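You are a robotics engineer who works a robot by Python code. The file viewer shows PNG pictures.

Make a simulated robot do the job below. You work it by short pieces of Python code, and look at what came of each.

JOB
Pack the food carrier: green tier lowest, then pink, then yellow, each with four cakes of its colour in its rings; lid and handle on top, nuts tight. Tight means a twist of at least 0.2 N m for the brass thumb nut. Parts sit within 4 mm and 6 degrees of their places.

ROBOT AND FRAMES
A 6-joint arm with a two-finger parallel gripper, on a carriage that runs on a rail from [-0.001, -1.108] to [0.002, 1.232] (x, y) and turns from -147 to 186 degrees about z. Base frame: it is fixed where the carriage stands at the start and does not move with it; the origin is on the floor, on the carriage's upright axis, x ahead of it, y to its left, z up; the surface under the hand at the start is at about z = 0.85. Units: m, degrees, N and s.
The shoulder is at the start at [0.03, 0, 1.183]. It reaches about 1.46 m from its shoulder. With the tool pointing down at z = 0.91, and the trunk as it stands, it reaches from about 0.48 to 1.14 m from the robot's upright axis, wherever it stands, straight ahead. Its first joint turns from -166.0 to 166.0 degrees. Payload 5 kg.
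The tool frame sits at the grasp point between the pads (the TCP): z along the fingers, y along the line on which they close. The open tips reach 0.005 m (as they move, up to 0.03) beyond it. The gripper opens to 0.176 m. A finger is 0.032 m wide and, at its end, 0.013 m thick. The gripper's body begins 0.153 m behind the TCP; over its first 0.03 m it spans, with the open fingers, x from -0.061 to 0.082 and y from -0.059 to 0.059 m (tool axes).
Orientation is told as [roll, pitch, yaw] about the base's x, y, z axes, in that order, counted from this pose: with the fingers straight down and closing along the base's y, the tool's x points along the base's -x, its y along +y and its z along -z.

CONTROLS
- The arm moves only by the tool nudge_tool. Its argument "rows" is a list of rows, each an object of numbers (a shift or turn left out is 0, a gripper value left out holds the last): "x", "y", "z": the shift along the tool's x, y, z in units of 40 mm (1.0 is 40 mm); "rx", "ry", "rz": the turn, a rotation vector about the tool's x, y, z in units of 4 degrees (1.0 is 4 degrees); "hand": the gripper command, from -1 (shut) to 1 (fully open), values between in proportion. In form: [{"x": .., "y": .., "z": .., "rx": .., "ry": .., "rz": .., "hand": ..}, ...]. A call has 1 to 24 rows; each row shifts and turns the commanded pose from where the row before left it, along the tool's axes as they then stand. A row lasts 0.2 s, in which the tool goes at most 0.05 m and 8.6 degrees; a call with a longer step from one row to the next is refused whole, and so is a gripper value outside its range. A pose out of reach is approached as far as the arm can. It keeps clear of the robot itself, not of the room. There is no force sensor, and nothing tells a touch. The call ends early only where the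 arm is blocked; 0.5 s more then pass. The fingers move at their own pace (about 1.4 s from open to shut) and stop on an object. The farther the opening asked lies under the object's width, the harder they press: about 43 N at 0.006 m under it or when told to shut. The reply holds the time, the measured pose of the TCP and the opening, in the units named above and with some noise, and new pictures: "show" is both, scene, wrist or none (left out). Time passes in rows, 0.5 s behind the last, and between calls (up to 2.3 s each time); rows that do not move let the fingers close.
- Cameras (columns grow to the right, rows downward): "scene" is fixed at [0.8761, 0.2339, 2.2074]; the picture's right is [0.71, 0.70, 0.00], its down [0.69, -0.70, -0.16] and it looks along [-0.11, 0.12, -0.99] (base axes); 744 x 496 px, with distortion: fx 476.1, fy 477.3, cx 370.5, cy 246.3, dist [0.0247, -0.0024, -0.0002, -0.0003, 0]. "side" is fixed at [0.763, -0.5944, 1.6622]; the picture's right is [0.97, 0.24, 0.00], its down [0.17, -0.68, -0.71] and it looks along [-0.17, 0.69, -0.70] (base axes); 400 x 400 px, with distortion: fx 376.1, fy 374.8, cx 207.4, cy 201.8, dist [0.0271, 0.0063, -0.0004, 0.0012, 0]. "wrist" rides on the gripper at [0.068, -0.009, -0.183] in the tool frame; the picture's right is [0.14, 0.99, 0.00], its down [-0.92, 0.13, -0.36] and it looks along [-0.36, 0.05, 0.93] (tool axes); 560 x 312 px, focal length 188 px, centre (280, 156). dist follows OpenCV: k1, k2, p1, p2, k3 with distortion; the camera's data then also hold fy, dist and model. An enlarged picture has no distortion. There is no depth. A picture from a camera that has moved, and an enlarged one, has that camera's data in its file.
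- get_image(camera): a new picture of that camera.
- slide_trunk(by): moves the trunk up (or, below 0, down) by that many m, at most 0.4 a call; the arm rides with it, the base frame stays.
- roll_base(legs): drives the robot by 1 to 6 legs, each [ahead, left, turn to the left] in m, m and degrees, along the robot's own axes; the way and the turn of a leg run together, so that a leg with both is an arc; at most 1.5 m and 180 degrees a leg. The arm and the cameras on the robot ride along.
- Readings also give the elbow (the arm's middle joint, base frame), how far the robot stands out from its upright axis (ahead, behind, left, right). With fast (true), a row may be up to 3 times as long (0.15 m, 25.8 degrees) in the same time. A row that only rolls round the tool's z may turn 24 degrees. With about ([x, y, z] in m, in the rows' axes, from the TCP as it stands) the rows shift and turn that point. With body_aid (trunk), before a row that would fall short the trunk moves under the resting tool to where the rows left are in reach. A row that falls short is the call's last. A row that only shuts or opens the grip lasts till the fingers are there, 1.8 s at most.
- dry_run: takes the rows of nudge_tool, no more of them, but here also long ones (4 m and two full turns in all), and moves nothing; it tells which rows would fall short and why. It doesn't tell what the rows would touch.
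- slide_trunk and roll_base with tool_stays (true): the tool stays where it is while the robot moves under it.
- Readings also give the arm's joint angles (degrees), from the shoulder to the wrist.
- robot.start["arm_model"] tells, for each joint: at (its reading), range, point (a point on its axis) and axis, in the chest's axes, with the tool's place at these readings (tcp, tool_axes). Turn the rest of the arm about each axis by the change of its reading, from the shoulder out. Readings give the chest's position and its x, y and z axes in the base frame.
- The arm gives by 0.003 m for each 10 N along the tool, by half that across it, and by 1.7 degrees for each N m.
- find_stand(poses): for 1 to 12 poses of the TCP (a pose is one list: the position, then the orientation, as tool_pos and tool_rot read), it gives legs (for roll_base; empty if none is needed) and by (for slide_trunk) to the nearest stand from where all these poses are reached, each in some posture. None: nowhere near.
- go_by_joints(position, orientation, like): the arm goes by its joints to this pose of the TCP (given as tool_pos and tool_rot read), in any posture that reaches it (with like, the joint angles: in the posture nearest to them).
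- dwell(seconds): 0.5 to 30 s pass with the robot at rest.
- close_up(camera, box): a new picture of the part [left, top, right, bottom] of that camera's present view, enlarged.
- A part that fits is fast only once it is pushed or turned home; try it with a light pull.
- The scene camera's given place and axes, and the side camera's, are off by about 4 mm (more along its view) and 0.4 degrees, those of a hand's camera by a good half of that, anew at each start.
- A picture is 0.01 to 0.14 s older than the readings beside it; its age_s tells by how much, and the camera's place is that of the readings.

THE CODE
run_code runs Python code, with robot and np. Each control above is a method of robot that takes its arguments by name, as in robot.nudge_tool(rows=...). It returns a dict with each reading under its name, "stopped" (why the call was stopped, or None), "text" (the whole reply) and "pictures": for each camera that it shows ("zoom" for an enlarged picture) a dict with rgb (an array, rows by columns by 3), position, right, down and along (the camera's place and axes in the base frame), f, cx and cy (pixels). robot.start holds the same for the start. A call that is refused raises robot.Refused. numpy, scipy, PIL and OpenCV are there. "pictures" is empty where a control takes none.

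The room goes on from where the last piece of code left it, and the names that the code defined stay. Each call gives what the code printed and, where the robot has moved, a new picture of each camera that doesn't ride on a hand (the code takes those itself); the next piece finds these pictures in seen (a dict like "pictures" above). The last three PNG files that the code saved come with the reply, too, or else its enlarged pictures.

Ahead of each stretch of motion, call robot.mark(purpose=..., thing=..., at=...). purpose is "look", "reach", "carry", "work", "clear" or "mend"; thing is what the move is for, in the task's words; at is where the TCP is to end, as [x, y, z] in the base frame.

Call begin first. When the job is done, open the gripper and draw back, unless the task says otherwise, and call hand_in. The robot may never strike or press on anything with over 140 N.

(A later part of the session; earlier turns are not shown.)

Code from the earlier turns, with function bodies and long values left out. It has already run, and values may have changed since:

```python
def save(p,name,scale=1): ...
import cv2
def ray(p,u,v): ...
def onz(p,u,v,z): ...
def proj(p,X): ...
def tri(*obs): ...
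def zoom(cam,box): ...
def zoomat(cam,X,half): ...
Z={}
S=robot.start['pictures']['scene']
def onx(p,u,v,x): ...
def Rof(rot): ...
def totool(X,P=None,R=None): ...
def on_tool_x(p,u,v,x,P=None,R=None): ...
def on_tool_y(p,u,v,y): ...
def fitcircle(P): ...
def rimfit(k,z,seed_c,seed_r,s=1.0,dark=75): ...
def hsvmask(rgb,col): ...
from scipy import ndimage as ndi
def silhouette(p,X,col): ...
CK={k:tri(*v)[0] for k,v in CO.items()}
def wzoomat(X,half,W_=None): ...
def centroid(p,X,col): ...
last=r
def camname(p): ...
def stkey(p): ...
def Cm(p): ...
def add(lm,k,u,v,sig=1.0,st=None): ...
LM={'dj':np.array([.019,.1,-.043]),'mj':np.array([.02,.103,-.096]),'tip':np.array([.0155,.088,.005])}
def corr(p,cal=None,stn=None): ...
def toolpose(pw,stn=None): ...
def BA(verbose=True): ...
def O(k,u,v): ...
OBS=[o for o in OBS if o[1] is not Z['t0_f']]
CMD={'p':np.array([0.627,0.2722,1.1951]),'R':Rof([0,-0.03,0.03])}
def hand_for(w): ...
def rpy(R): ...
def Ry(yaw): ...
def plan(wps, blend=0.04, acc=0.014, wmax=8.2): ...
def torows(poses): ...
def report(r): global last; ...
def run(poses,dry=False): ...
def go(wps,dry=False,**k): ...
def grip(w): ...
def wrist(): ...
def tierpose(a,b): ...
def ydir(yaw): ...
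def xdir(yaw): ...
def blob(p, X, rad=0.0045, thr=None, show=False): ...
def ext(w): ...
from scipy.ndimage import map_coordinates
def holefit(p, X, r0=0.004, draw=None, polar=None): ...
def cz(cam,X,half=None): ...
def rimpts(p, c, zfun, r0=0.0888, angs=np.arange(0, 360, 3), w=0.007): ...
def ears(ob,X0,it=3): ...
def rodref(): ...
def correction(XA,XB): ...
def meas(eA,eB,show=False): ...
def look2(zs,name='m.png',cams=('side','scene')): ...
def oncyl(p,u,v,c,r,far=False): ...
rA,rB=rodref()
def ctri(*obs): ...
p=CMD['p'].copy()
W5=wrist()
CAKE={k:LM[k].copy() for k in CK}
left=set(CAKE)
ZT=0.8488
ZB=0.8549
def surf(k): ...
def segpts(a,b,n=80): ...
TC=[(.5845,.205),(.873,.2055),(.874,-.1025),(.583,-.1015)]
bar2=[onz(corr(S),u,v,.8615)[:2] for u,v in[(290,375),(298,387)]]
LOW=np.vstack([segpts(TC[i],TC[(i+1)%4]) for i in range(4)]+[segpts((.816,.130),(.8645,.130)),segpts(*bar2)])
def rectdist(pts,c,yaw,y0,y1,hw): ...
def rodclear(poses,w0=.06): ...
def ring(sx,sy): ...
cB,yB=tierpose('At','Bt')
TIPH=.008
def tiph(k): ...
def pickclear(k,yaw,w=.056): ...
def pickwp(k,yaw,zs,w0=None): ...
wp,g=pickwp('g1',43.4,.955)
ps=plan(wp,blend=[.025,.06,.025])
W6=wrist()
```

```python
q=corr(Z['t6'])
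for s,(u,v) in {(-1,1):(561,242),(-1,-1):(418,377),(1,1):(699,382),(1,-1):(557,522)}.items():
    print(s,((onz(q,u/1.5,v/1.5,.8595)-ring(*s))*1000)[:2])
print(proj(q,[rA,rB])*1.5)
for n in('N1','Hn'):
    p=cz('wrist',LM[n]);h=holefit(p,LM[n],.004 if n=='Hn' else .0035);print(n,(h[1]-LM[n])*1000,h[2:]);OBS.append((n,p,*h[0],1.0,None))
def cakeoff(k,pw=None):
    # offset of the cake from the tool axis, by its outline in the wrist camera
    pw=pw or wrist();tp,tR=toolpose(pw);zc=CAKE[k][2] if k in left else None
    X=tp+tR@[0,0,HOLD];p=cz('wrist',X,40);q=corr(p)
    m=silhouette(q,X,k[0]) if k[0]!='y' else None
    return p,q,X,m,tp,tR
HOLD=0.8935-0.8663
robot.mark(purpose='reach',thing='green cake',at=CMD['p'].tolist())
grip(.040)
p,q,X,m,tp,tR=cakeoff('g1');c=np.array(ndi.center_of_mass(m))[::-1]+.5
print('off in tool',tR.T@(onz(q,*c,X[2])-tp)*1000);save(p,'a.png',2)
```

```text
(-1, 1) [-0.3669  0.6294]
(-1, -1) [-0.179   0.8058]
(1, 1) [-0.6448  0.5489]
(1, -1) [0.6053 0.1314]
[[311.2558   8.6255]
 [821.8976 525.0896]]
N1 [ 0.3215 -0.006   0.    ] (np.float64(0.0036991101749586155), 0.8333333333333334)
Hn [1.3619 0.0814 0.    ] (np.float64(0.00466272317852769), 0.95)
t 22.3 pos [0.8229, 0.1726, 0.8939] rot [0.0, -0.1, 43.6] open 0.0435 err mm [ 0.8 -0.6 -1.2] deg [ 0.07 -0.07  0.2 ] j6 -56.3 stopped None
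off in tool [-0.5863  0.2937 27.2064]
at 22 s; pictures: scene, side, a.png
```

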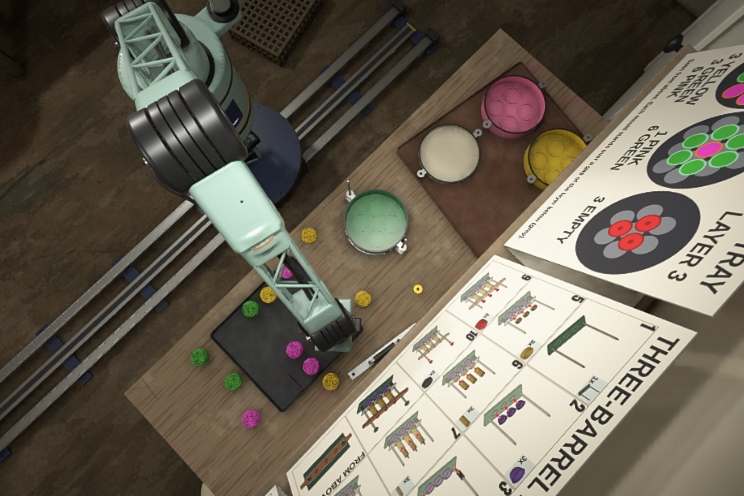

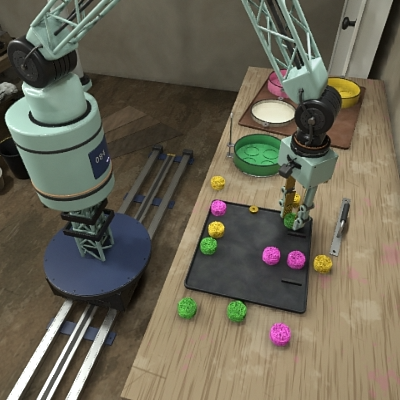

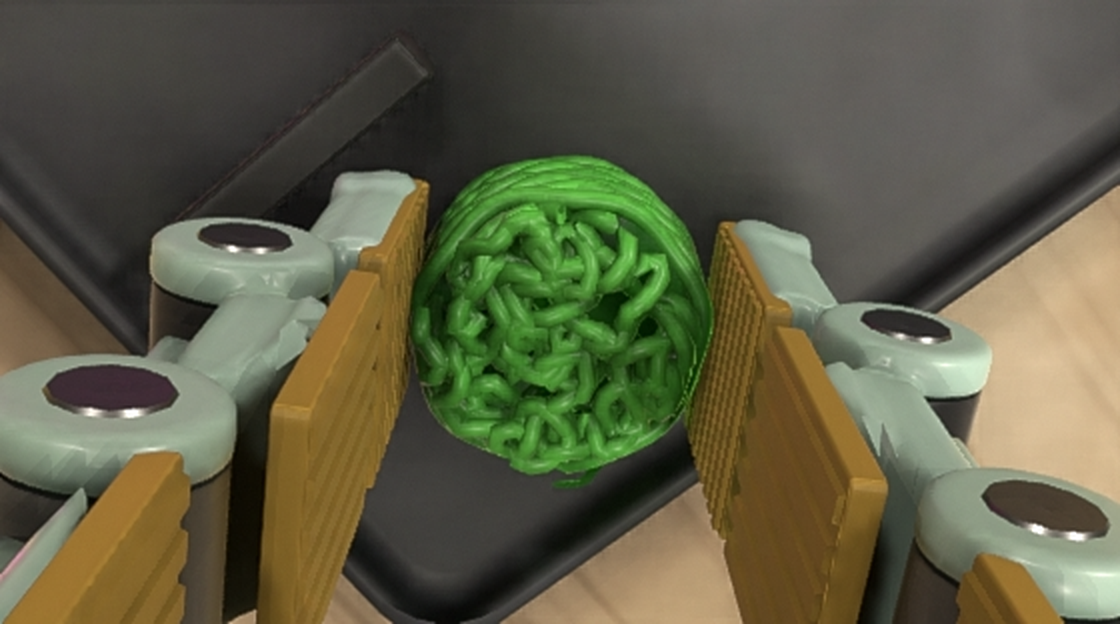

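```python
RO=np.array([-.0001,.0005,0])
def placewp(k,s,floor,zs,offx=0):
    yaw=yB+(45 if s[0]*s[1]>0 else -45);p=CMD['p'];y0=rpy(CMD['R'])[2]
    t=ring(*s)+RO+offx*xdir(yaw);t[2]=p[2]-surf(k)+floor+.0003
    mid=np.array([np.clip(t[0]+.25*(p[0]-t[0]),.655,.725),.345,zs])
    f=(.345-p[1])/(t[1]-p[1])
    return [(p+[0,0,.045],None,.025),(mid,y0+(yaw-y0)*max(f,.8),.048),([t[0],t[1],zs],yaw,.04),(t+[0,0,.012],yaw,.022),(t,yaw,.007)],t
wp,t=placewp('g1',(1,1),.857,.957,.0004);ps=plan(wp,blend=[.025,.05,.018,0]);print(len(ps),rodclear(ps),t)
robot.mark(purpose='carry',thing='green cake',at=t.tolist())
run(ps);left.discard('g1')
def ringview(s,floor,name='a.png',half=45):
    X=ring(*s)+RO;X[2]=floor+.003;p=cz('wrist',X,half);q=corr(p);im=cv2.resize(np.asarray(p['rgb']).astype('uint8'),None,fx=2,fy=2,interpolation=cv2.INTER_CUBIC)
    for a in np.radians(np.arange(0,360,15)):
        u,v=proj(q,X+.0245*np.array([np.cos(a),np.sin(a),0]))[0]*2;cv2.circle(im,(int(u),int(v)),2,(255,255,255),-1)
    save({'rgb':im},name)
ringview((1,1),.857)
p,q,X,m,tp,tR=cakeoff('g1');c=np.array(ndi.center_of_mass(m))[::-1]+.5
print('tool axis vs ring',((tp+tR@[-.0006,0,HOLD]-ring(1,1)-RO)*1000)[:2])
```

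```text
15 13 [0.7236 0.4784 0.8975]
t 25.6 pos [0.725, 0.4792, 0.8999] rot [0.0, -0.1, 43.6] open 0.0435 err mm [1.4 0.8 2.4] deg [ 0.07 -0.07  0.16] j6 -33.2 stopped None
tool axis vs ring [2.3311 0.9777]
at 26 s; pictures: scene, side, a.png
```

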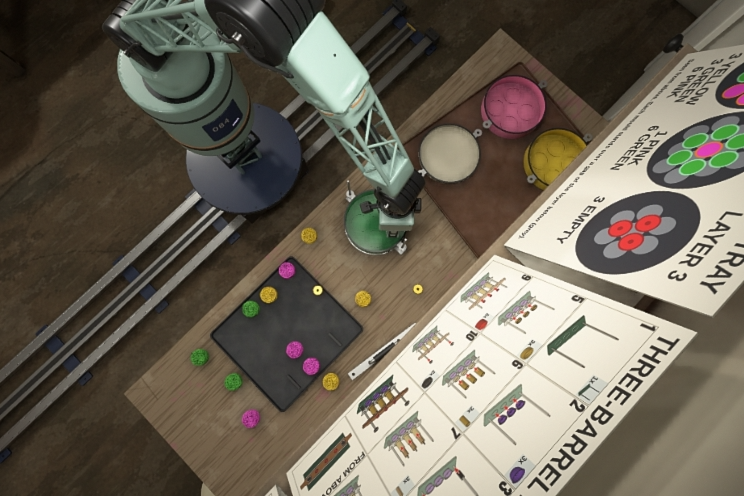

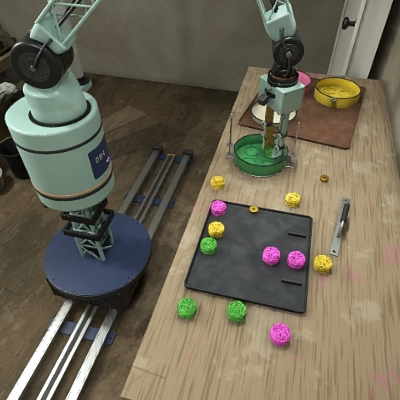

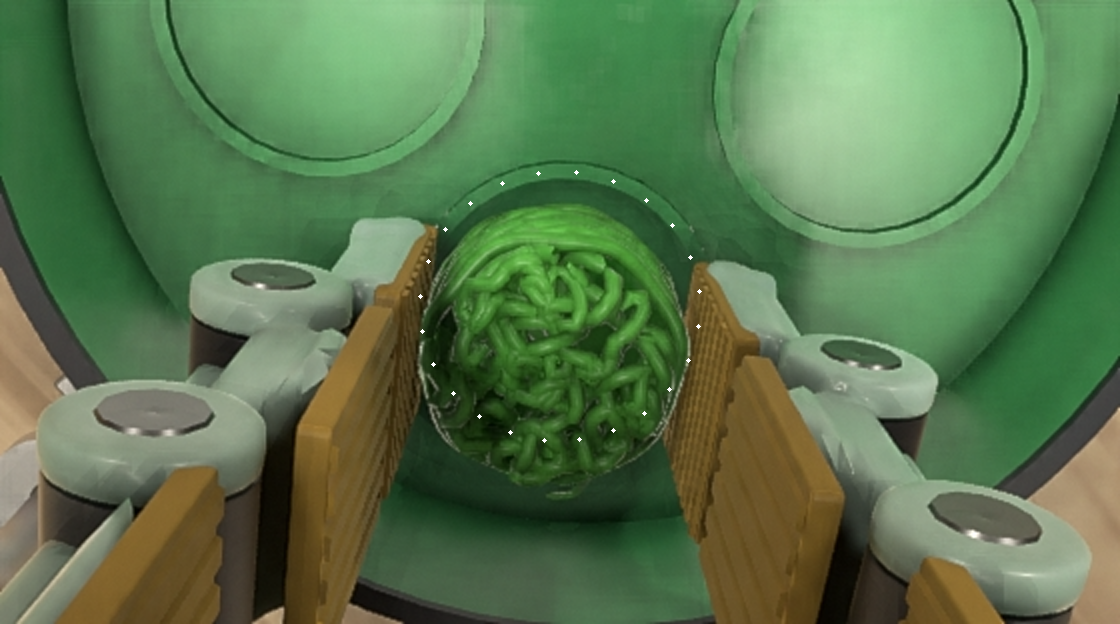

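```python
W7=wrist();p=zoom('wrist',[190,40,370,220]);q=corr(p)
im=cv2.resize(np.asarray(p['rgb']).astype('uint8'),None,fx=2,fy=2,interpolation=cv2.INTER_CUBIC)
for s in[(1,1),(1,-1),(-1,1),(-1,-1)]:
    X=ring(*s)+RO;X[2]=.860
    for a in np.radians(np.arange(0,360,15)):
        for r_ in(.0245,.027):
            u,v=proj(q,X+r_*np.array([np.cos(a),np.sin(a),0]))[0]*2;cv2.circle(im,(int(u),int(v)),1,(255,255,255),-1)
save({'rgb':im},'a.png')
X=ring(-1,1)+RO;X[2]=.86;p=cz('wrist',X,30);Z['w7r']=p;save(p,'b.png',2)
X=ring(1,1);X[2]=.87;save(cz('side',X),'c.png',2)
```

```text
at 26 s; pictures: a.png, b.png, c.png
```

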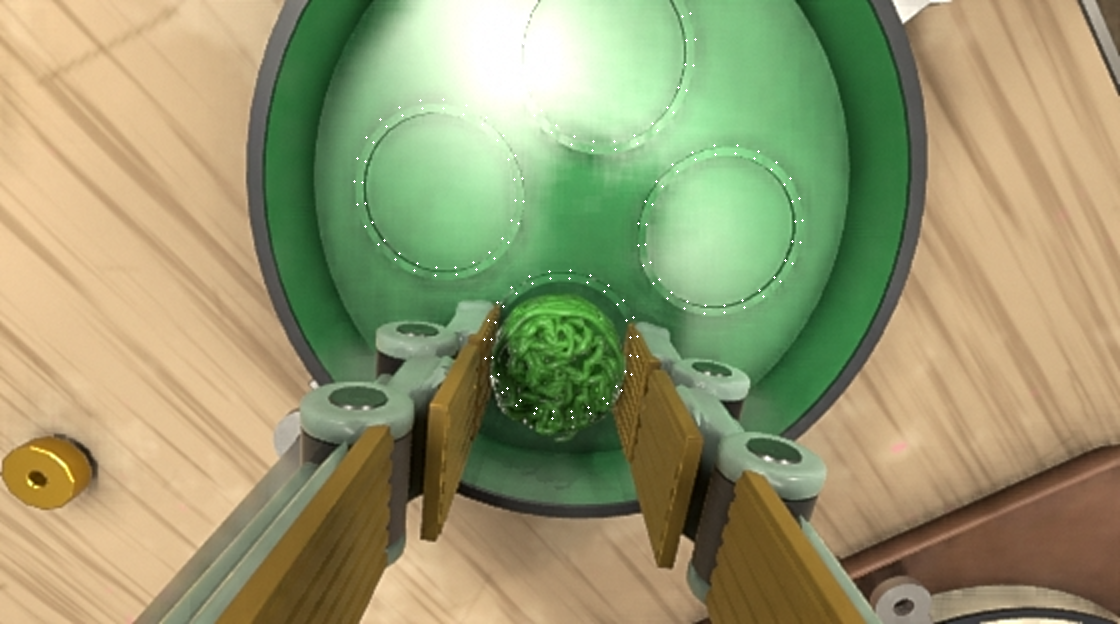

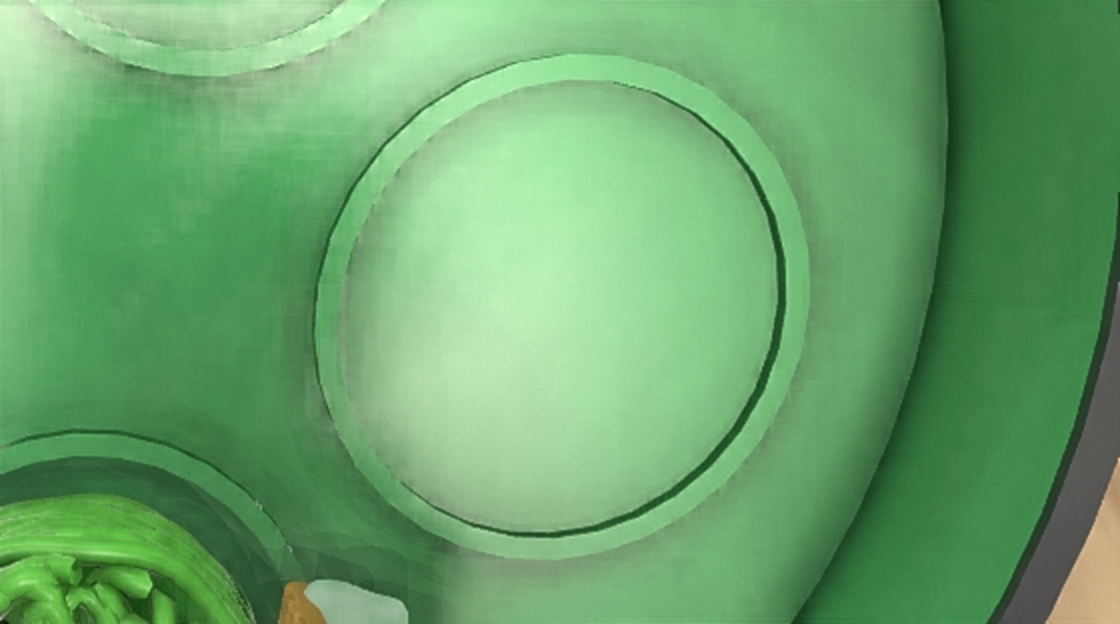

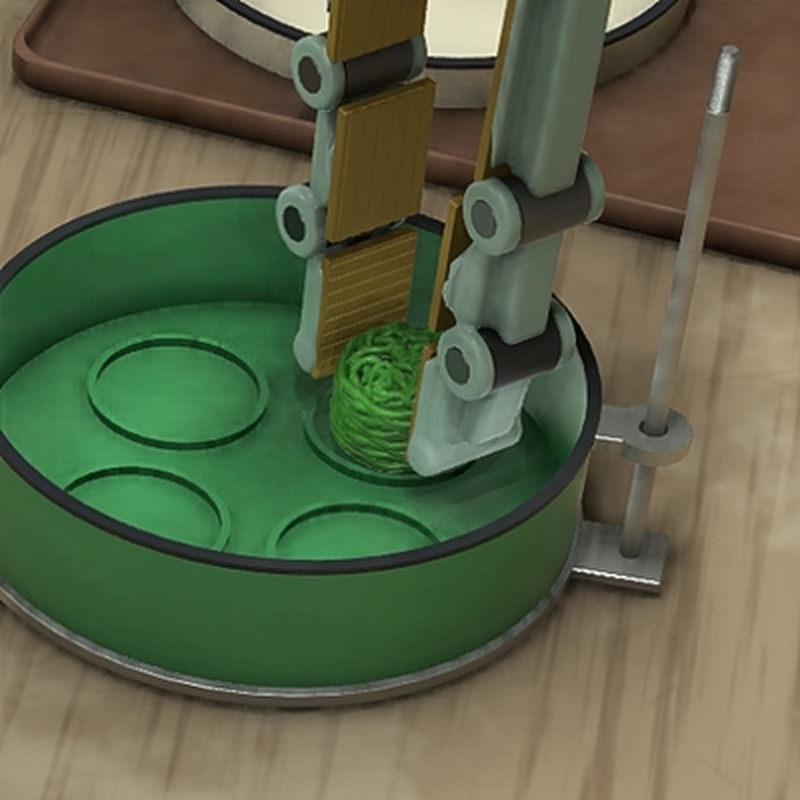

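```python
q=corr(Z['w7r'])
inner=[(590,80),(786,280),(545,538),(342,330),(728,134),(715,463),(395,485),(420,145)]
outer=[(590,54),(810,280),(545,560),(316,330)]
for z in(.859,.860,.861):
    a=fitcircle([onz(q,u/2,v/2,z) for u,v in inner]);b=fitcircle([onz(q,u/2,v/2,z) for u,v in outer]);print(z,(a[0]-(ring(-1,1)+RO)[:2])*1000,a[1:],(b[0]-(ring(-1,1)+RO)[:2])*1000,b[1:])
X=ring(1,1);X[2]=.87;ps_=cz('side',X)
print('ring top',tri((corr(ps_),178/2,391/2),(q,564/2,307/2),(corr(Z['t6']),561/1.5,242/1.5)))
print('floor',oncyl(ps_,250/2,301/2,cB,.0866,True),'ring foot',oncyl(ps_,180/2,353/2,ring(-1,1)+RO,.0243,True),'ring top',oncyl(ps_,180/2,341/2,ring(-1,1)+RO,.0243,True))
print('cake foot',oncyl(ps_,385/2,472/2,np.array(last['tool_pos'])+.0006*xdir(43),.0218))
print('N2',holefit(cz('wrist',LM['N2']),LM['N2'],.0036),LM['N2'])
```

```text
0.859 [0.1716 1.06  ] (np.float64(0.024678461136889148), np.float64(0.0005804713452341147)) [0.1403 1.0372] (np.float64(0.02710868883169542), np.float64(3.527912681371495e-05))
0.86 [0.2847 0.8136] (np.float64(0.02456643171520783), np.float64(0.0005778362591530375)) [0.2535 0.7908] (np.float64(0.026985627238998153), np.float64(3.5118975012231324e-05))
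0.861 [0.3977 0.5671] (np.float64(0.02445440229351151), np.float64(0.0005752011730936063)) [0.3666 0.5444] (np.float64(0.0268625656463117), np.float64(3.4958823208006834e-05))
ring top (array([0.6577, 0.4799, 0.8596]), [0.1, 0.3, 0.2])
floor [0.6719 0.5306 0.8593] ring foot [0.6549 0.504  0.8558] ring top [0.6545 0.5039 0.8602]
cake foot [0.7227 0.458  0.8581]
N2 (array([284.6778, 162.1549]), array([0.9089, 0.3955, 0.862 ]), np.float64(0.00398760184195093), 0.65) [0.9083 0.394  0.862 ]
at 26 s; pictures: 193_zoom.png, 195_zoom.png
```

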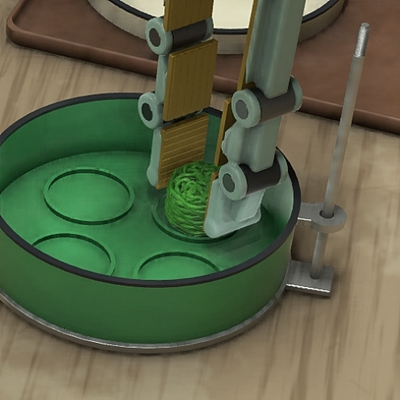

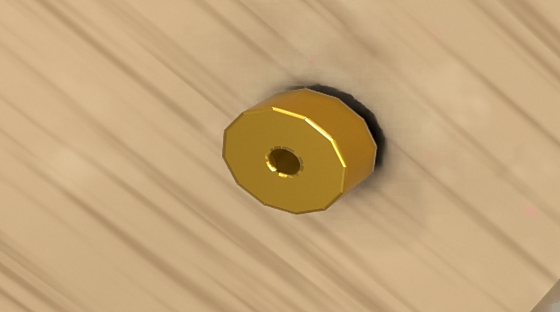

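```python
p=CMD['p']+[-.0024,-.0006,-.0003]
robot.mark(purpose='carry',thing='green cake',at=p.tolist())
go([(p,None,.002)])
ringview((1,1),.857)
```

```text
t 26.1 pos [0.7249, 0.4791, 0.8998] rot [0.0, -0.2, 43.5] open 0.0435 err mm [3.7 1.3 2.6] deg [ 0.14 -0.15  0.06] j6 -33.5 stopped None
at 26 s; pictures: scene, side, a.png
```

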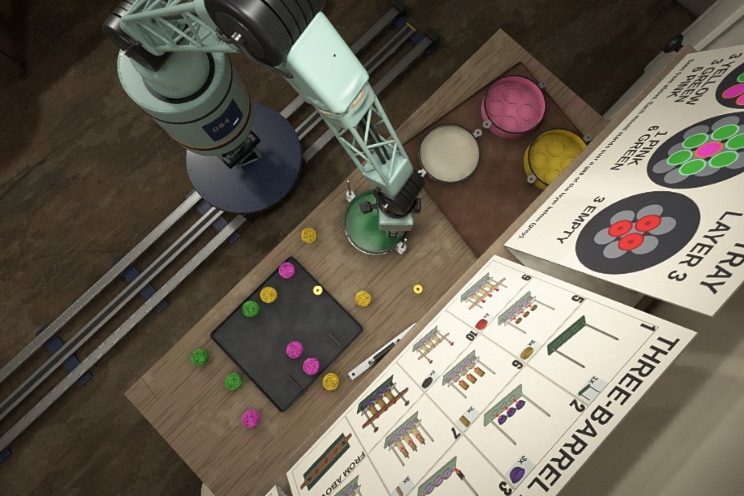

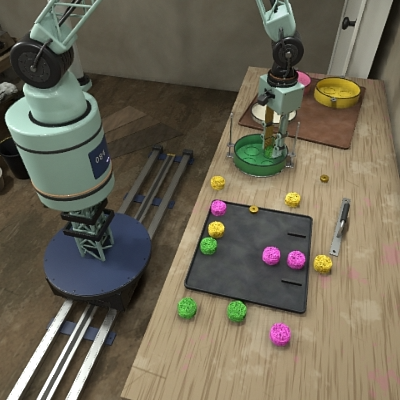

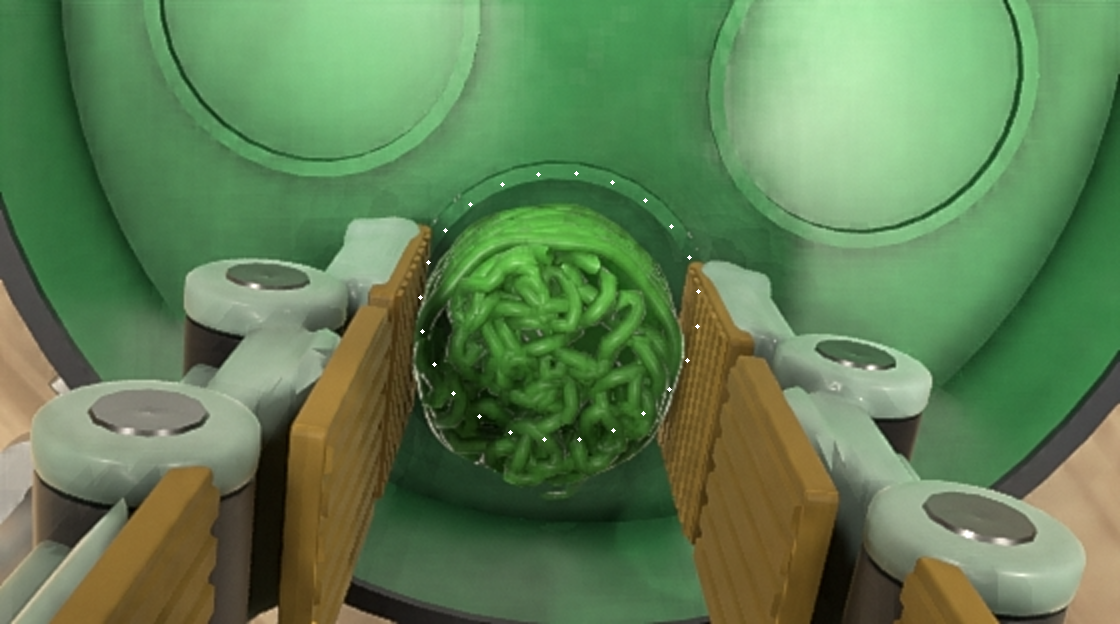

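```python
p=CMD['p']+[.0004,.0002,.0055]
robot.mark(purpose='mend',thing='green cake',at=p.tolist())
go([(p,None,.006)])
ringview((1,1),.857)
tp,tR=toolpose(wrist());print('tool axis vs ring',((tp+tR@[-.0006,0,HOLD]-ring(1,1)-RO)*1000)[:2])
```

```text
t 26.9 pos [0.722, 0.4778, 0.9029] rot [0.1, -0.1, 43.5] open 0.0435 err mm [ 0.4 -0.2  0.2] deg [ 0.14 -0.    0.06] j6 -33.3 stopped None
tool axis vs ring [0.7362 0.2146]
at 27 s; pictures: scene, side, a.png
```

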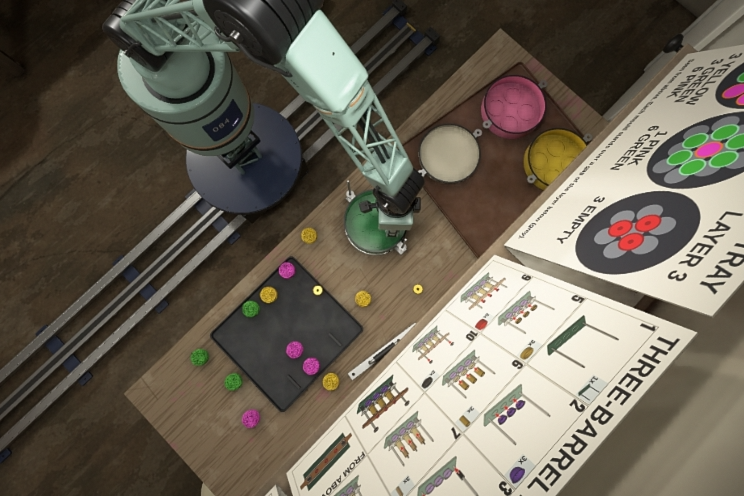

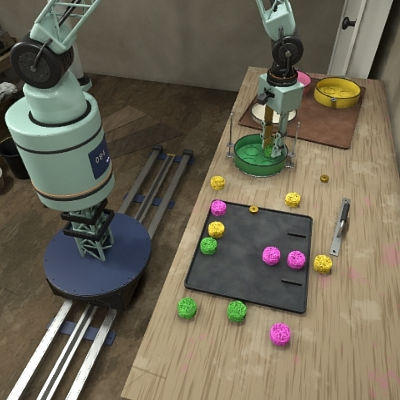

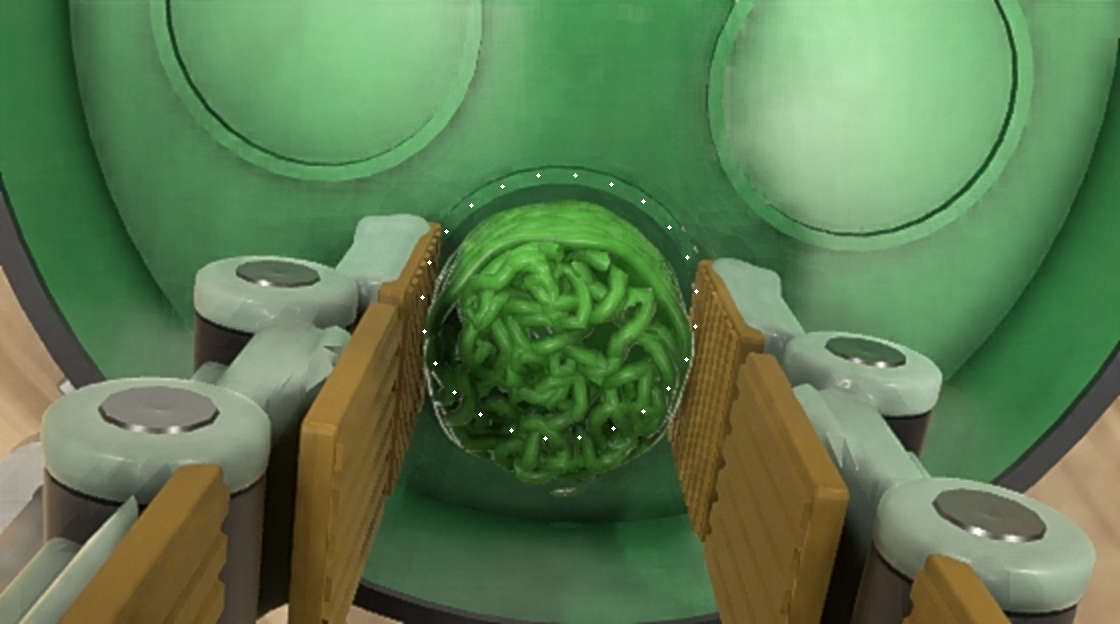

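```python
def wp_():
    tp,tR=toolpose(wrist());print('  cam-based tcp',tp,rpy(tR).round(2),'err',((tp-CMD['p'])*1000).round(1));return tp,tR
wp_()
p=CMD['p']+[0,0.0003,-.0057]
robot.mark(purpose='carry',thing='green cake',at=p.tolist())
go([(p,None,.004)])
tp,tR=wp_();print('tool axis vs ring',((tp+tR@[-.0006,0,HOLD]-ring(1,1)-RO)*1000)[:2])
ringview((1,1),.857)
X=ring(1,1);X[2]=.87;save(cz('side',X),'c.png',2)
```

```text
cam-based tcp [0.7236 0.4778 0.9032] [ 0.13 -0.22 43.49] err [ 2.  -0.2  0.5]
t 27.6 pos [0.7219, 0.478, 0.9] rot [0.1, -0.1, 43.6] open 0.0435 err mm [ 0.3 -0.3  3. ] deg [ 0.14 -0.    0.16] j6 -33.3 stopped None
  cam-based tcp [0.7229 0.4771 0.9005] [ 0.13 -0.25 43.48] err [ 1.3 -1.2  3.5]
tool axis vs ring [ 0.0247 -0.5179]
at 28 s; pictures: scene, side, a.png, c.png
```

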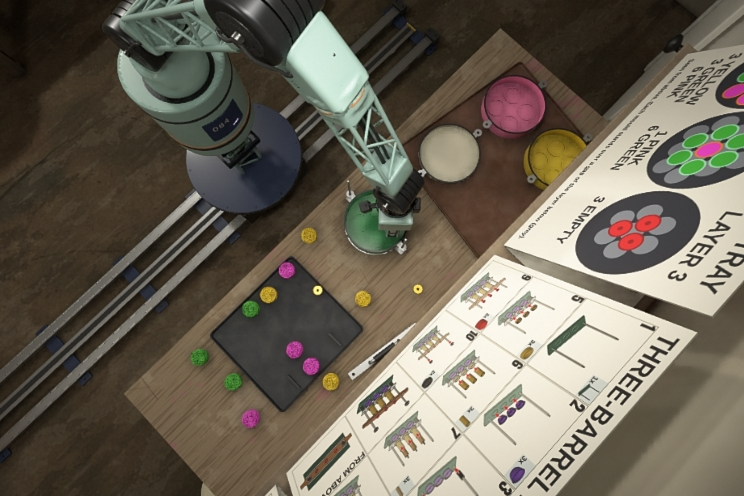

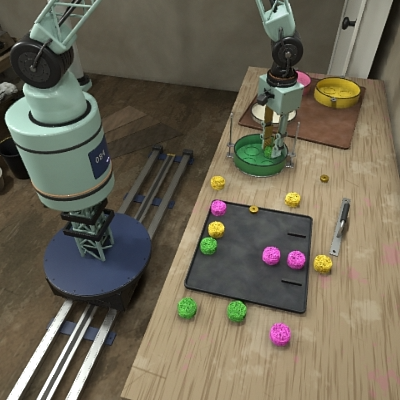

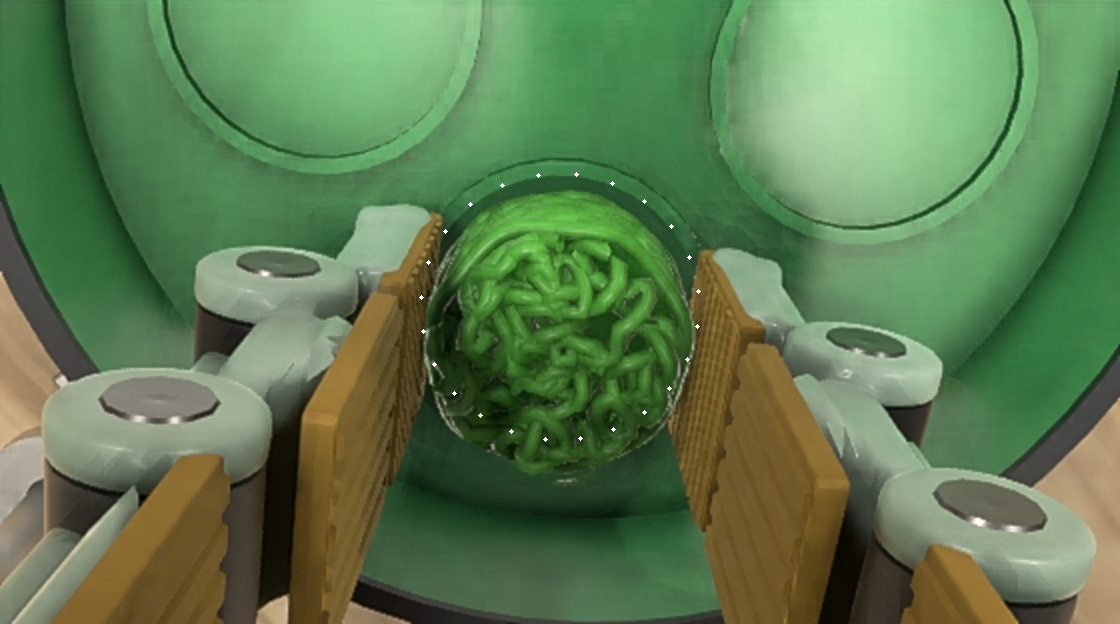

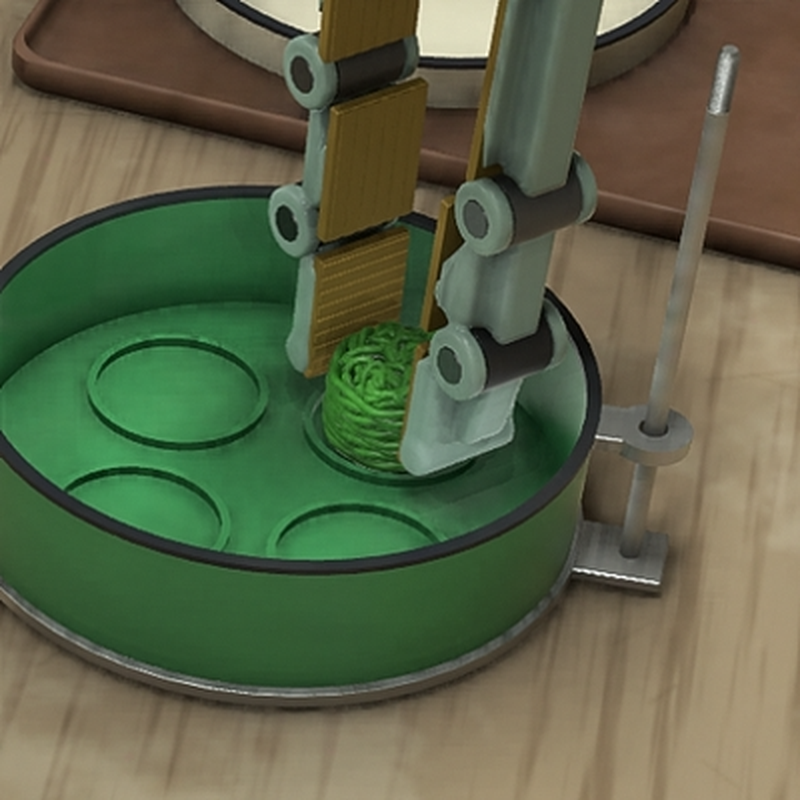

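```python
def patch(p,c,z,half=.02,n=81):
    xs=np.linspace(-half,half,n);X,Y=np.meshgrid(c[0]+xs,c[1]+xs);P=np.c_[X.ravel(),Y.ravel(),np.full(X.size,z)]
    uv=proj(corr(p),P)-.5;g=np.asarray(p['rgb']).astype(float);g=g[...,0]/(g[...,1]+1)
    a=map_coordinates(g,[uv[:,1],uv[:,0]],order=1).reshape(n,n);a=ndi.gaussian_filter(a,2);a-=a.mean();return a/np.linalg.norm(a)
c=onz(corr(Z['t_nuts']),685/1.5,603/1.5,.849)
zs=np.arange(.842,.857,.0005);sc=[(patch(Z['t_nuts'],c,z,.012)*patch(Z['s_nuts'],c,z,.012)).sum() for z in zs];print('table',zs[np.argmax(sc)],max(sc))
X=ring(1,1);X[2]=.866;ps_=cz('side',X);q=corr(ps_)
u,v=proj(q,X)[0];crop=np.asarray(ps_['rgb'])[int(v)-60:int(v)+40,int(u)-160:int(u)+60]
im=cv2.resize(crop.astype('uint8'),None,fx=5,fy=5,interpolation=cv2.INTER_CUBIC);im=np.clip(im.astype(float)*1.5,0,255).astype('uint8');save({'rgb':im},'a.png')
im=im.copy()
def circ(im,q,c,r,z,col,o,s):
    for a in np.radians(np.arange(0,360,10)):
        uu,vv=(proj(q,[c[0]+r*np.cos(a),c[1]+r*np.sin(a),z])[0]-o)*s;cv2.circle(im,(int(uu),int(vv)),1,col,-1)
o=np.array([int(u)-160,int(v)-60])
for s in[(-1,1),(1,1)]:
    circ(im,q,ring(*s)+RO,.0243,.8596,(255,255,255),o,5);circ(im,q,ring(*s)+RO,.0243,.8566,(255,0,0),o,5)
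save({'rgb':im},'b.png')
pw=wrist();tp,tR=toolpose(pw);p=cz('wrist',tp+tR@[0,0,HOLD],40);save(p,'c.png',2)
```

```text
table 0.8479999999999993 0.9941867727315459
at 28 s; pictures: a.png, b.png, c.png
```

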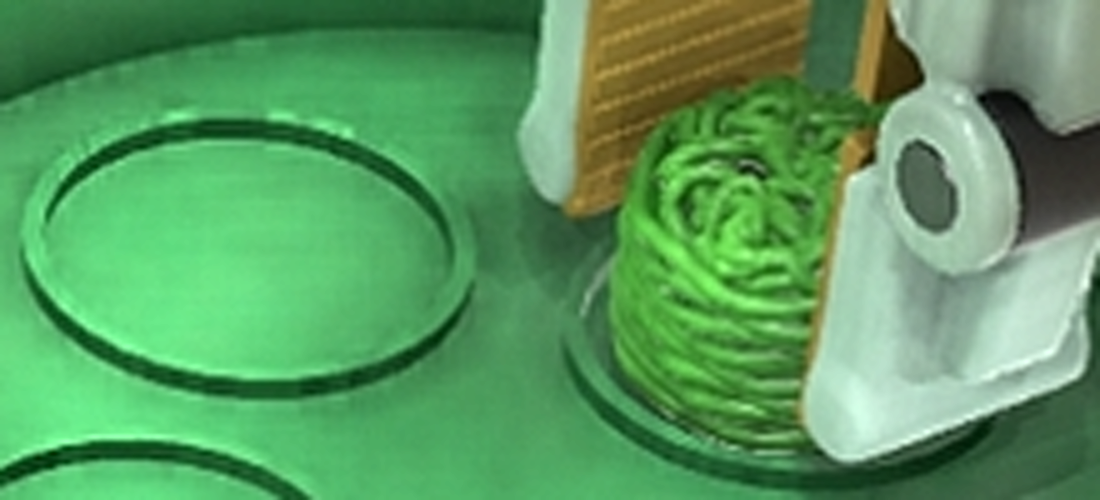

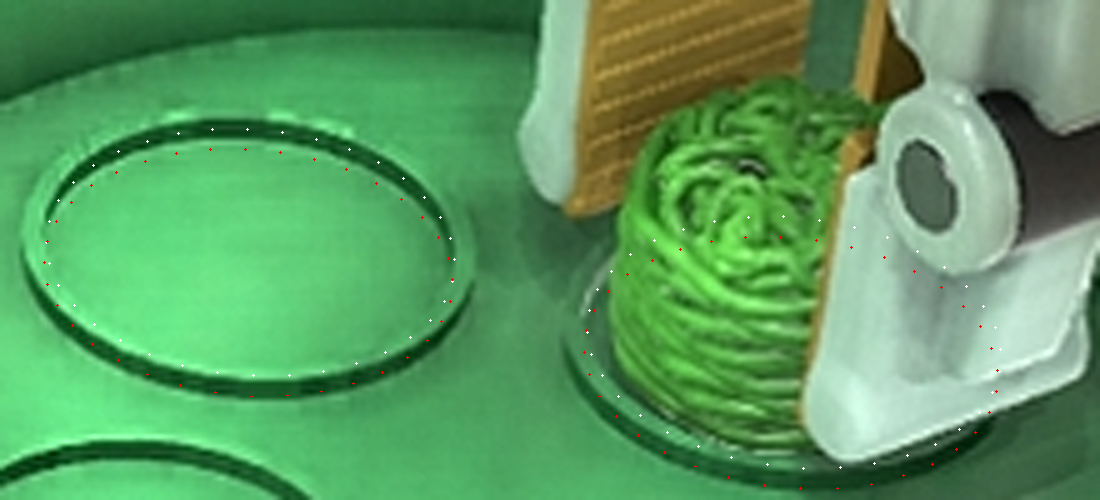

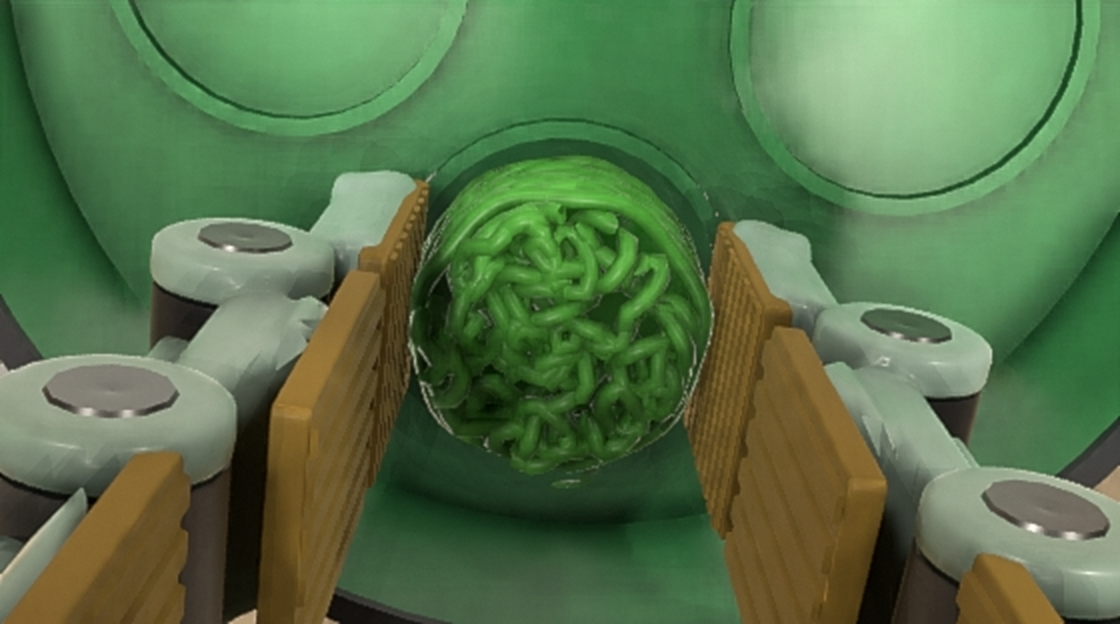

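```python
before=p;sb=ps_
robot.mark(purpose='clear',thing='green cake',at=CMD['p'].tolist())
CMD0=CMD['p'].copy()
run([(CMD['p']+[0,0,.002],CMD['R'],.052),(CMD['p']+[0,0,.003],CMD['R'],.052)])
X=ring(1,1);X[2]=.866;sa=cz('side',X)
u,v=proj(corr(sa),X)[0]
ims=[cv2.resize(np.asarray(s_['rgb'])[int(v)-60:int(v)+40,int(u)-60:int(u)+60].astype('uint8'),None,fx=5,fy=5,interpolation=cv2.INTER_CUBIC) for s_ in(sb,sa)]
save({'rgb':np.clip(np.hstack(ims)*1.5,0,255)},'a.png')
pw=wrist();tp,tR=wp_();save(cz('wrist',tp+tR@[0,0,HOLD],40),'b.png',2)
```

```text
t 28.5 pos [0.7222, 0.478, 0.8996] rot [0.1, -0.1, 43.6] open 0.0516 err mm [ 0.6 -0.3 -0.4] deg [ 0.14 -0.    0.16] j6 -33.3 stopped None
  cam-based tcp [0.7231 0.4771 0.9001] [ 0.11 -0.27 43.49] err [ 1.5 -1.2  0.1]
at 29 s; pictures: scene, side, a.png, b.png
```

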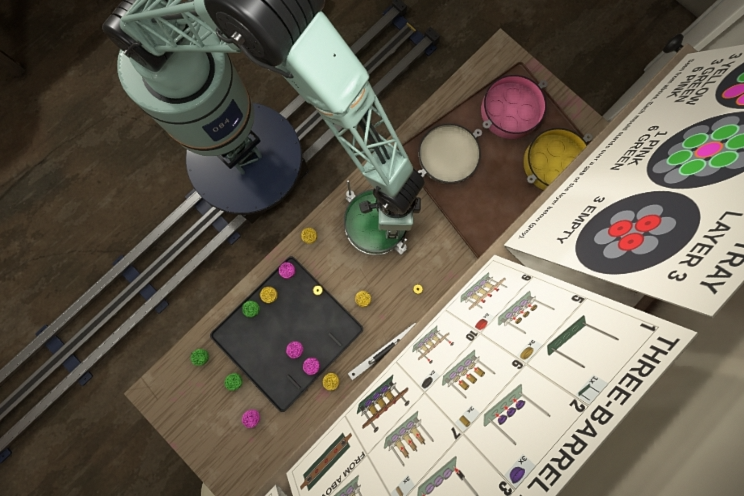

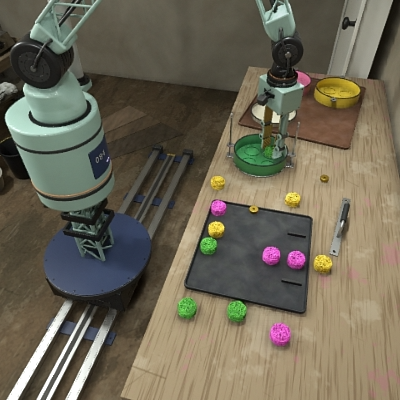

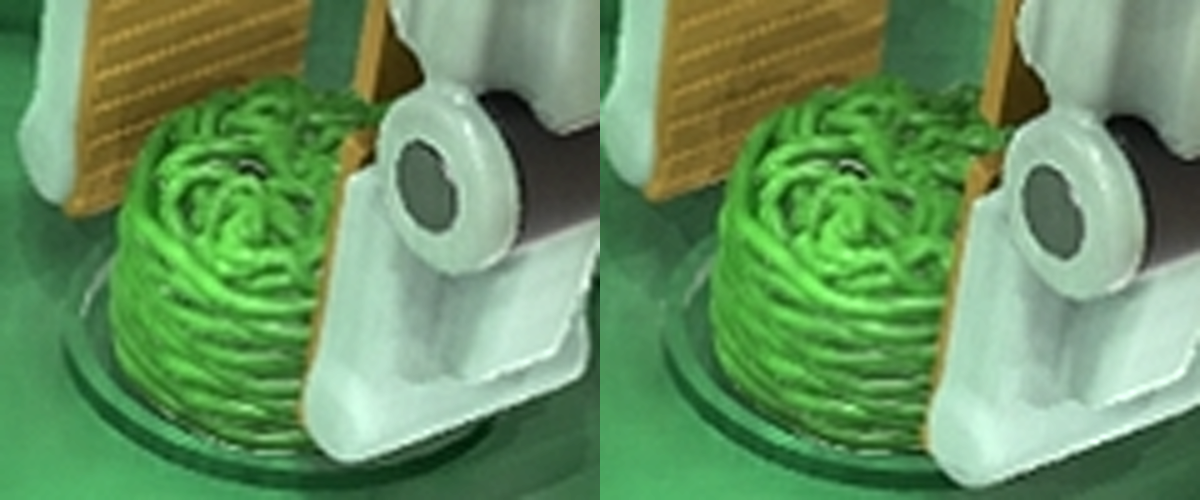

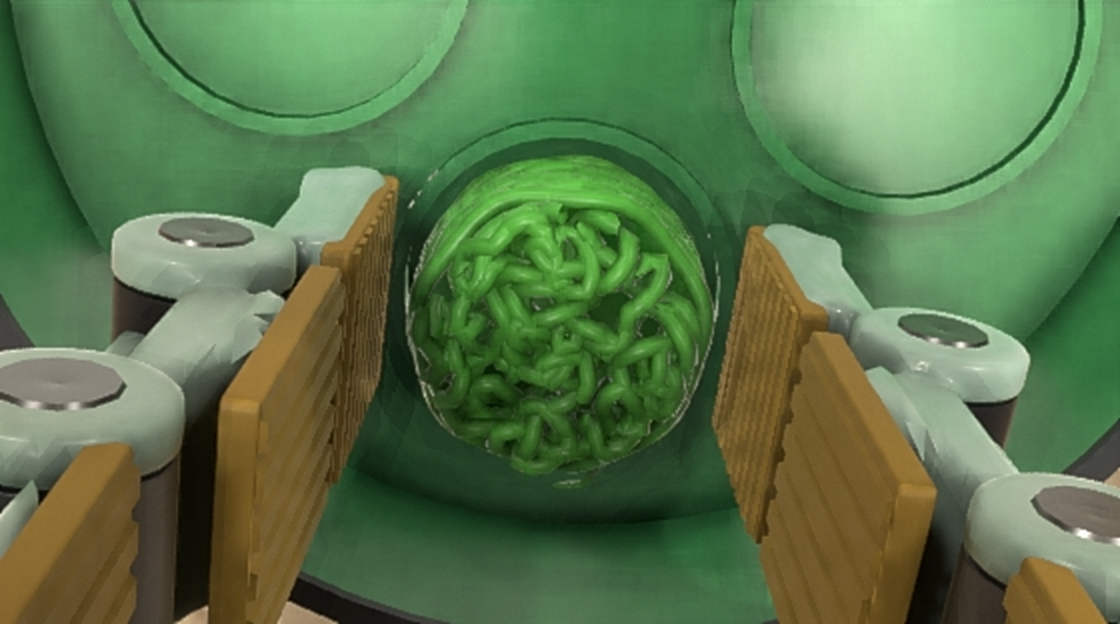

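```python
FL0=.8600;TH=.042
def pick(k,yaw,zs,w0=None,name=None):
    wp,g=pickwp(k,yaw,zs,w0);ps=plan(wp,blend=[.025,.06,.025]);rc=rodclear(ps);print('pick',k,'rows',len(ps),'rod',rc,'clear',int(pickclear(k,yaw)*1000));assert rc>=8
    robot.mark(purpose='reach',thing=name or {'g':'green','p':'pink','y':'yellow'}[k[0]]+' cake',at=g.tolist())
    run(ps)
    pw=wrist();tp,tR=toolpose(pw);X=CAKE[k].copy();p=cz('wrist',X,40);q=corr(p)
    o1=tR.T@(X-tp)
    try:
        m=silhouette(q,X,k[0]);c=np.array(ndi.center_of_mass(m))[::-1]+.5;o2=tR.T@(onz(q,*c,X[2])-tp)
    except Exception as e: m=np.zeros(1);o2=o1
    print('  offset by map',(o1*1000).round(1),'by outline',(o2*1000).round(1),m.sum())
    ok=17000<m.sum()<23000
    o=(o1+o2)/2 if ok else o1
    assert np.abs(o[:2]).max()<.004
    save(p,'pick.png',1)
    r=grip(.040);assert .041<r['opening']<.047
    return o[0]
def put(k,s,level,zs,ox):
    floor=FL0+TH*level
    wp,t=placewp(k,s,floor,zs,ox);wp=[(w[0]+(np.array([-.0006,-.0003,0]) if i>=2 else 0),)+w[1:] for i,w in enumerate(wp)]
    ps=plan(wp,blend=[.025,.05,.018,0]);rc=rodclear(ps);print('put',k,'rows',len(ps),'rod',rc);assert rc>=8
    robot.mark(purpose='carry',thing={'g':'green','p':'pink','y':'yellow'}[k[0]]+' cake',at=t.tolist())
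    r=run(ps);left.discard(k)
    tp,tR=toolpose(wrist());d=(tp+tR@[ox,0,HOLD]-ring(*s)-RO)*1000
    print('  cake vs ring',d[:2].round(1),'z err',round((tp[2]-CMD['p'][2])*1000,1),round((r['tool_pos'][2]-CMD['p'][2])*1000,1))
    ringview(s,floor-.0025,'put.png')
    return d,(r['tool_pos'][2]-CMD['p'][2])
def release(w=.052,thing='cake'):
    robot.mark(purpose='clear',thing=thing,at=CMD['p'].tolist());grip(w)
ox=pick('g2',46,.957)
put('g2',(-1,-1),0,.96,ox)
```

```text
pick g2 rows 17 rod 15 clear 10
t 32.3 pos [0.6146, 0.0237, 0.8932] rot [0.0, 0.0, 46.2] open 0.0586 err mm [ 1.8 -0.9 -1.9] deg [0.  0.  0.2] j6 -75.7 stopped None
  offset by map [-0.2  1.3 28.9] by outline [-1.1  1.5 28.9] 19807
t 33.4 pos [0.6145, 0.0237, 0.8936] rot [-0.1, 0.0, 46.2] open 0.0437 err mm [ 1.7 -0.9 -1.5] deg [-0.07 -0.07  0.2 ] j6 -75.6 stopped None
put g2 rows 16 rod 13
t 37.2 pos [0.6556, 0.4132, 0.8992] rot [0.1, -0.1, 43.4] open 0.0437 err mm [ 0.3 -0.8 -1.3] deg [ 0.14 -0.   -0.04] j6 -38.0 stopped None
  cake vs ring [ 0.5 -1.1] z err -0.3 -1.3
at 37 s; pictures: scene, side, pick.png, put.png
```

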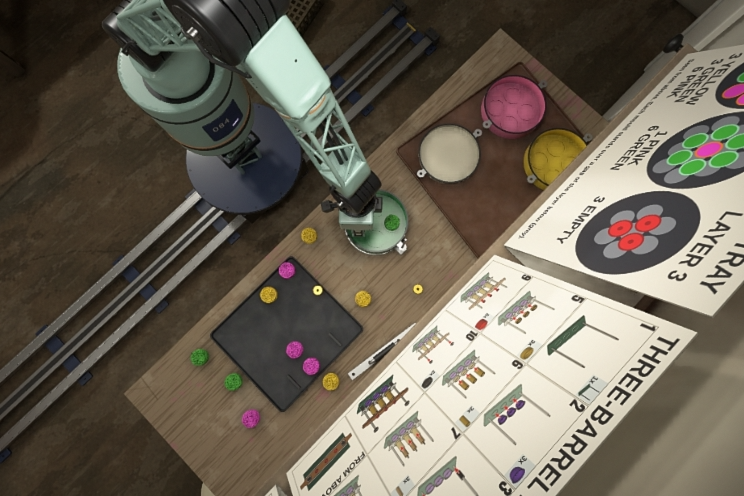

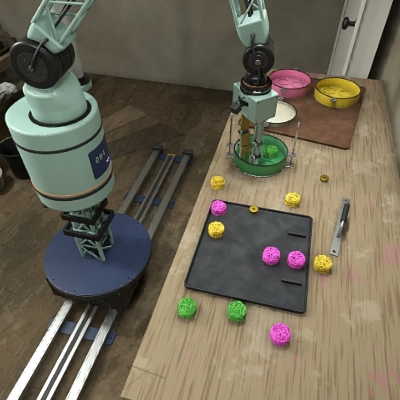

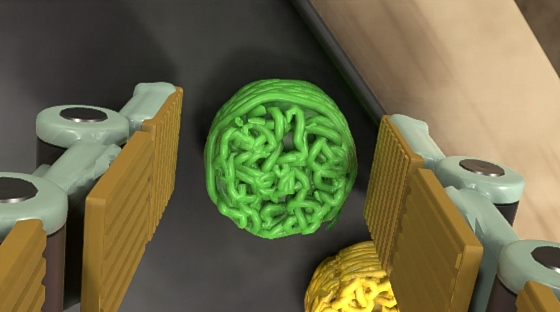

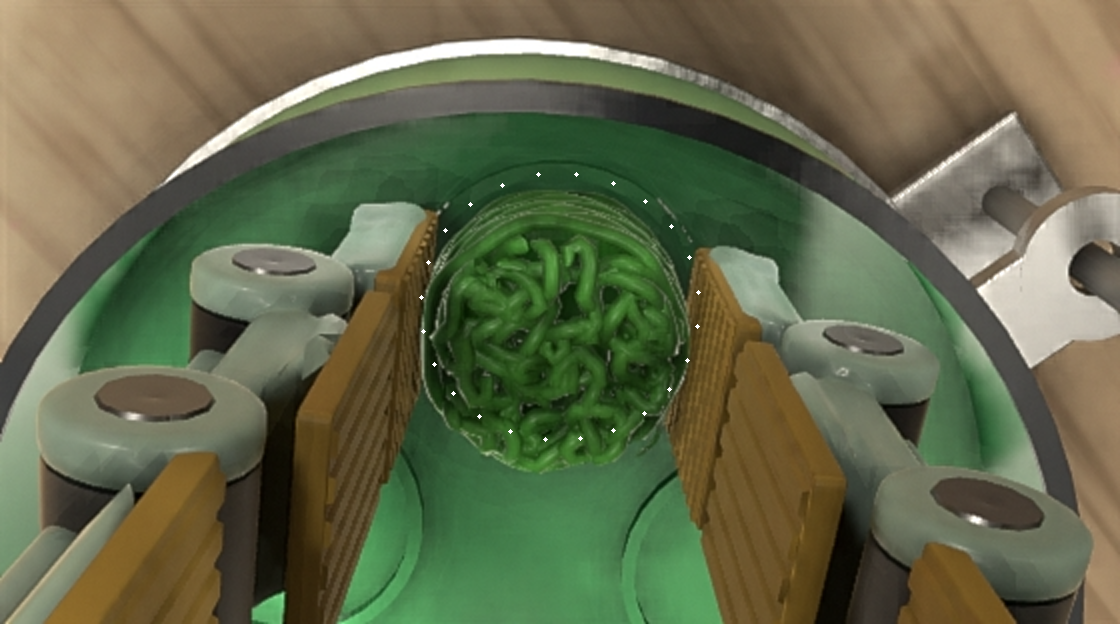

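```python
def placewp(k,s,floor,zs,offx=0):
    yaw=yB+(45 if s[0]*s[1]>0 else -45);p=CMD['p'];y0=rpy(CMD['R'])[2]
    if abs(yaw+180-y0)<abs(yaw-y0) and yaw<0:yaw+=180
    t=ring(*s)+RO+offx*xdir(yaw);t[2]=p[2]-surf(k)+floor+.0003
    mid=np.array([np.clip(t[0]+.25*(p[0]-t[0]),.66,.72),.345,zs])
    return [(p+[0,0,.045],None,.025),(mid,yaw,.048),([t[0],t[1],zs],yaw,.04),(t+[0,0,.012],yaw,.022),(t,yaw,.007)],t
def pickwp(k,yaw,zs,w0=None):
    c=CAKE[k];g=np.array([c[0],c[1],surf(k)+tiph(k)+.0302]);p=CMD['p']
    mid=np.array([np.clip(p[0]+.25*(c[0]-p[0]),.66,.72),.35,zs])
    y0=rpy(CMD['R'])[2]
    return [([p[0],p[1],zs],None,.03,w0),(mid,y0+(yaw-y0)*(.1 if zs<1.05 else .3),.048,.058),(g+[0,0,.045],yaw,.048),(g,yaw,.018)],g
release(thing='green cake')
ox=pick('g3',88,.957)
put('g3',(-1,1),0,.96,ox)
```

```text
t 37.8 pos [0.6555, 0.4132, 0.8994] rot [0.1, -0.1, 43.4] open 0.0518 err mm [ 0.2 -0.8 -1.1] deg [ 0.14 -0.   -0.04] j6 -38.0 stopped None
pick g3 rows 19 rod 13 clear 21
t 42.1 pos [0.7238, -0.1441, 0.8873] rot [0.2, 0.1, 88.1] open 0.0573 err mm [1.  0.2 0.3] deg [-0.09  0.2   0.1 ] j6 -123.4 stopped None
  offset by map [-1.2  0.3 28.4] by outline [-1.4  1.3 28.4] 19368
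t 42.8 pos [0.7239, -0.1441, 0.8874] rot [0.2, 0.1, 88.1] open 0.0434 err mm [1.1 0.2 0.4] deg [-0.09  0.2   0.1 ] j6 -123.4 stopped None
put g3 rows 22 rod 14
t 47.7 pos [0.6591, 0.4782, 0.8971] rot [0.0, 0.1, 133.4] open 0.0434 err mm [ 0.7 -0.4 -1.4] deg [-0.07 -0.07 -0.04] j6 -121.5 stopped None
  cake vs ring [-0.8  0.6] z err -0.6 -1.4
at 48 s; pictures: scene, side, pick.png, put.png
```

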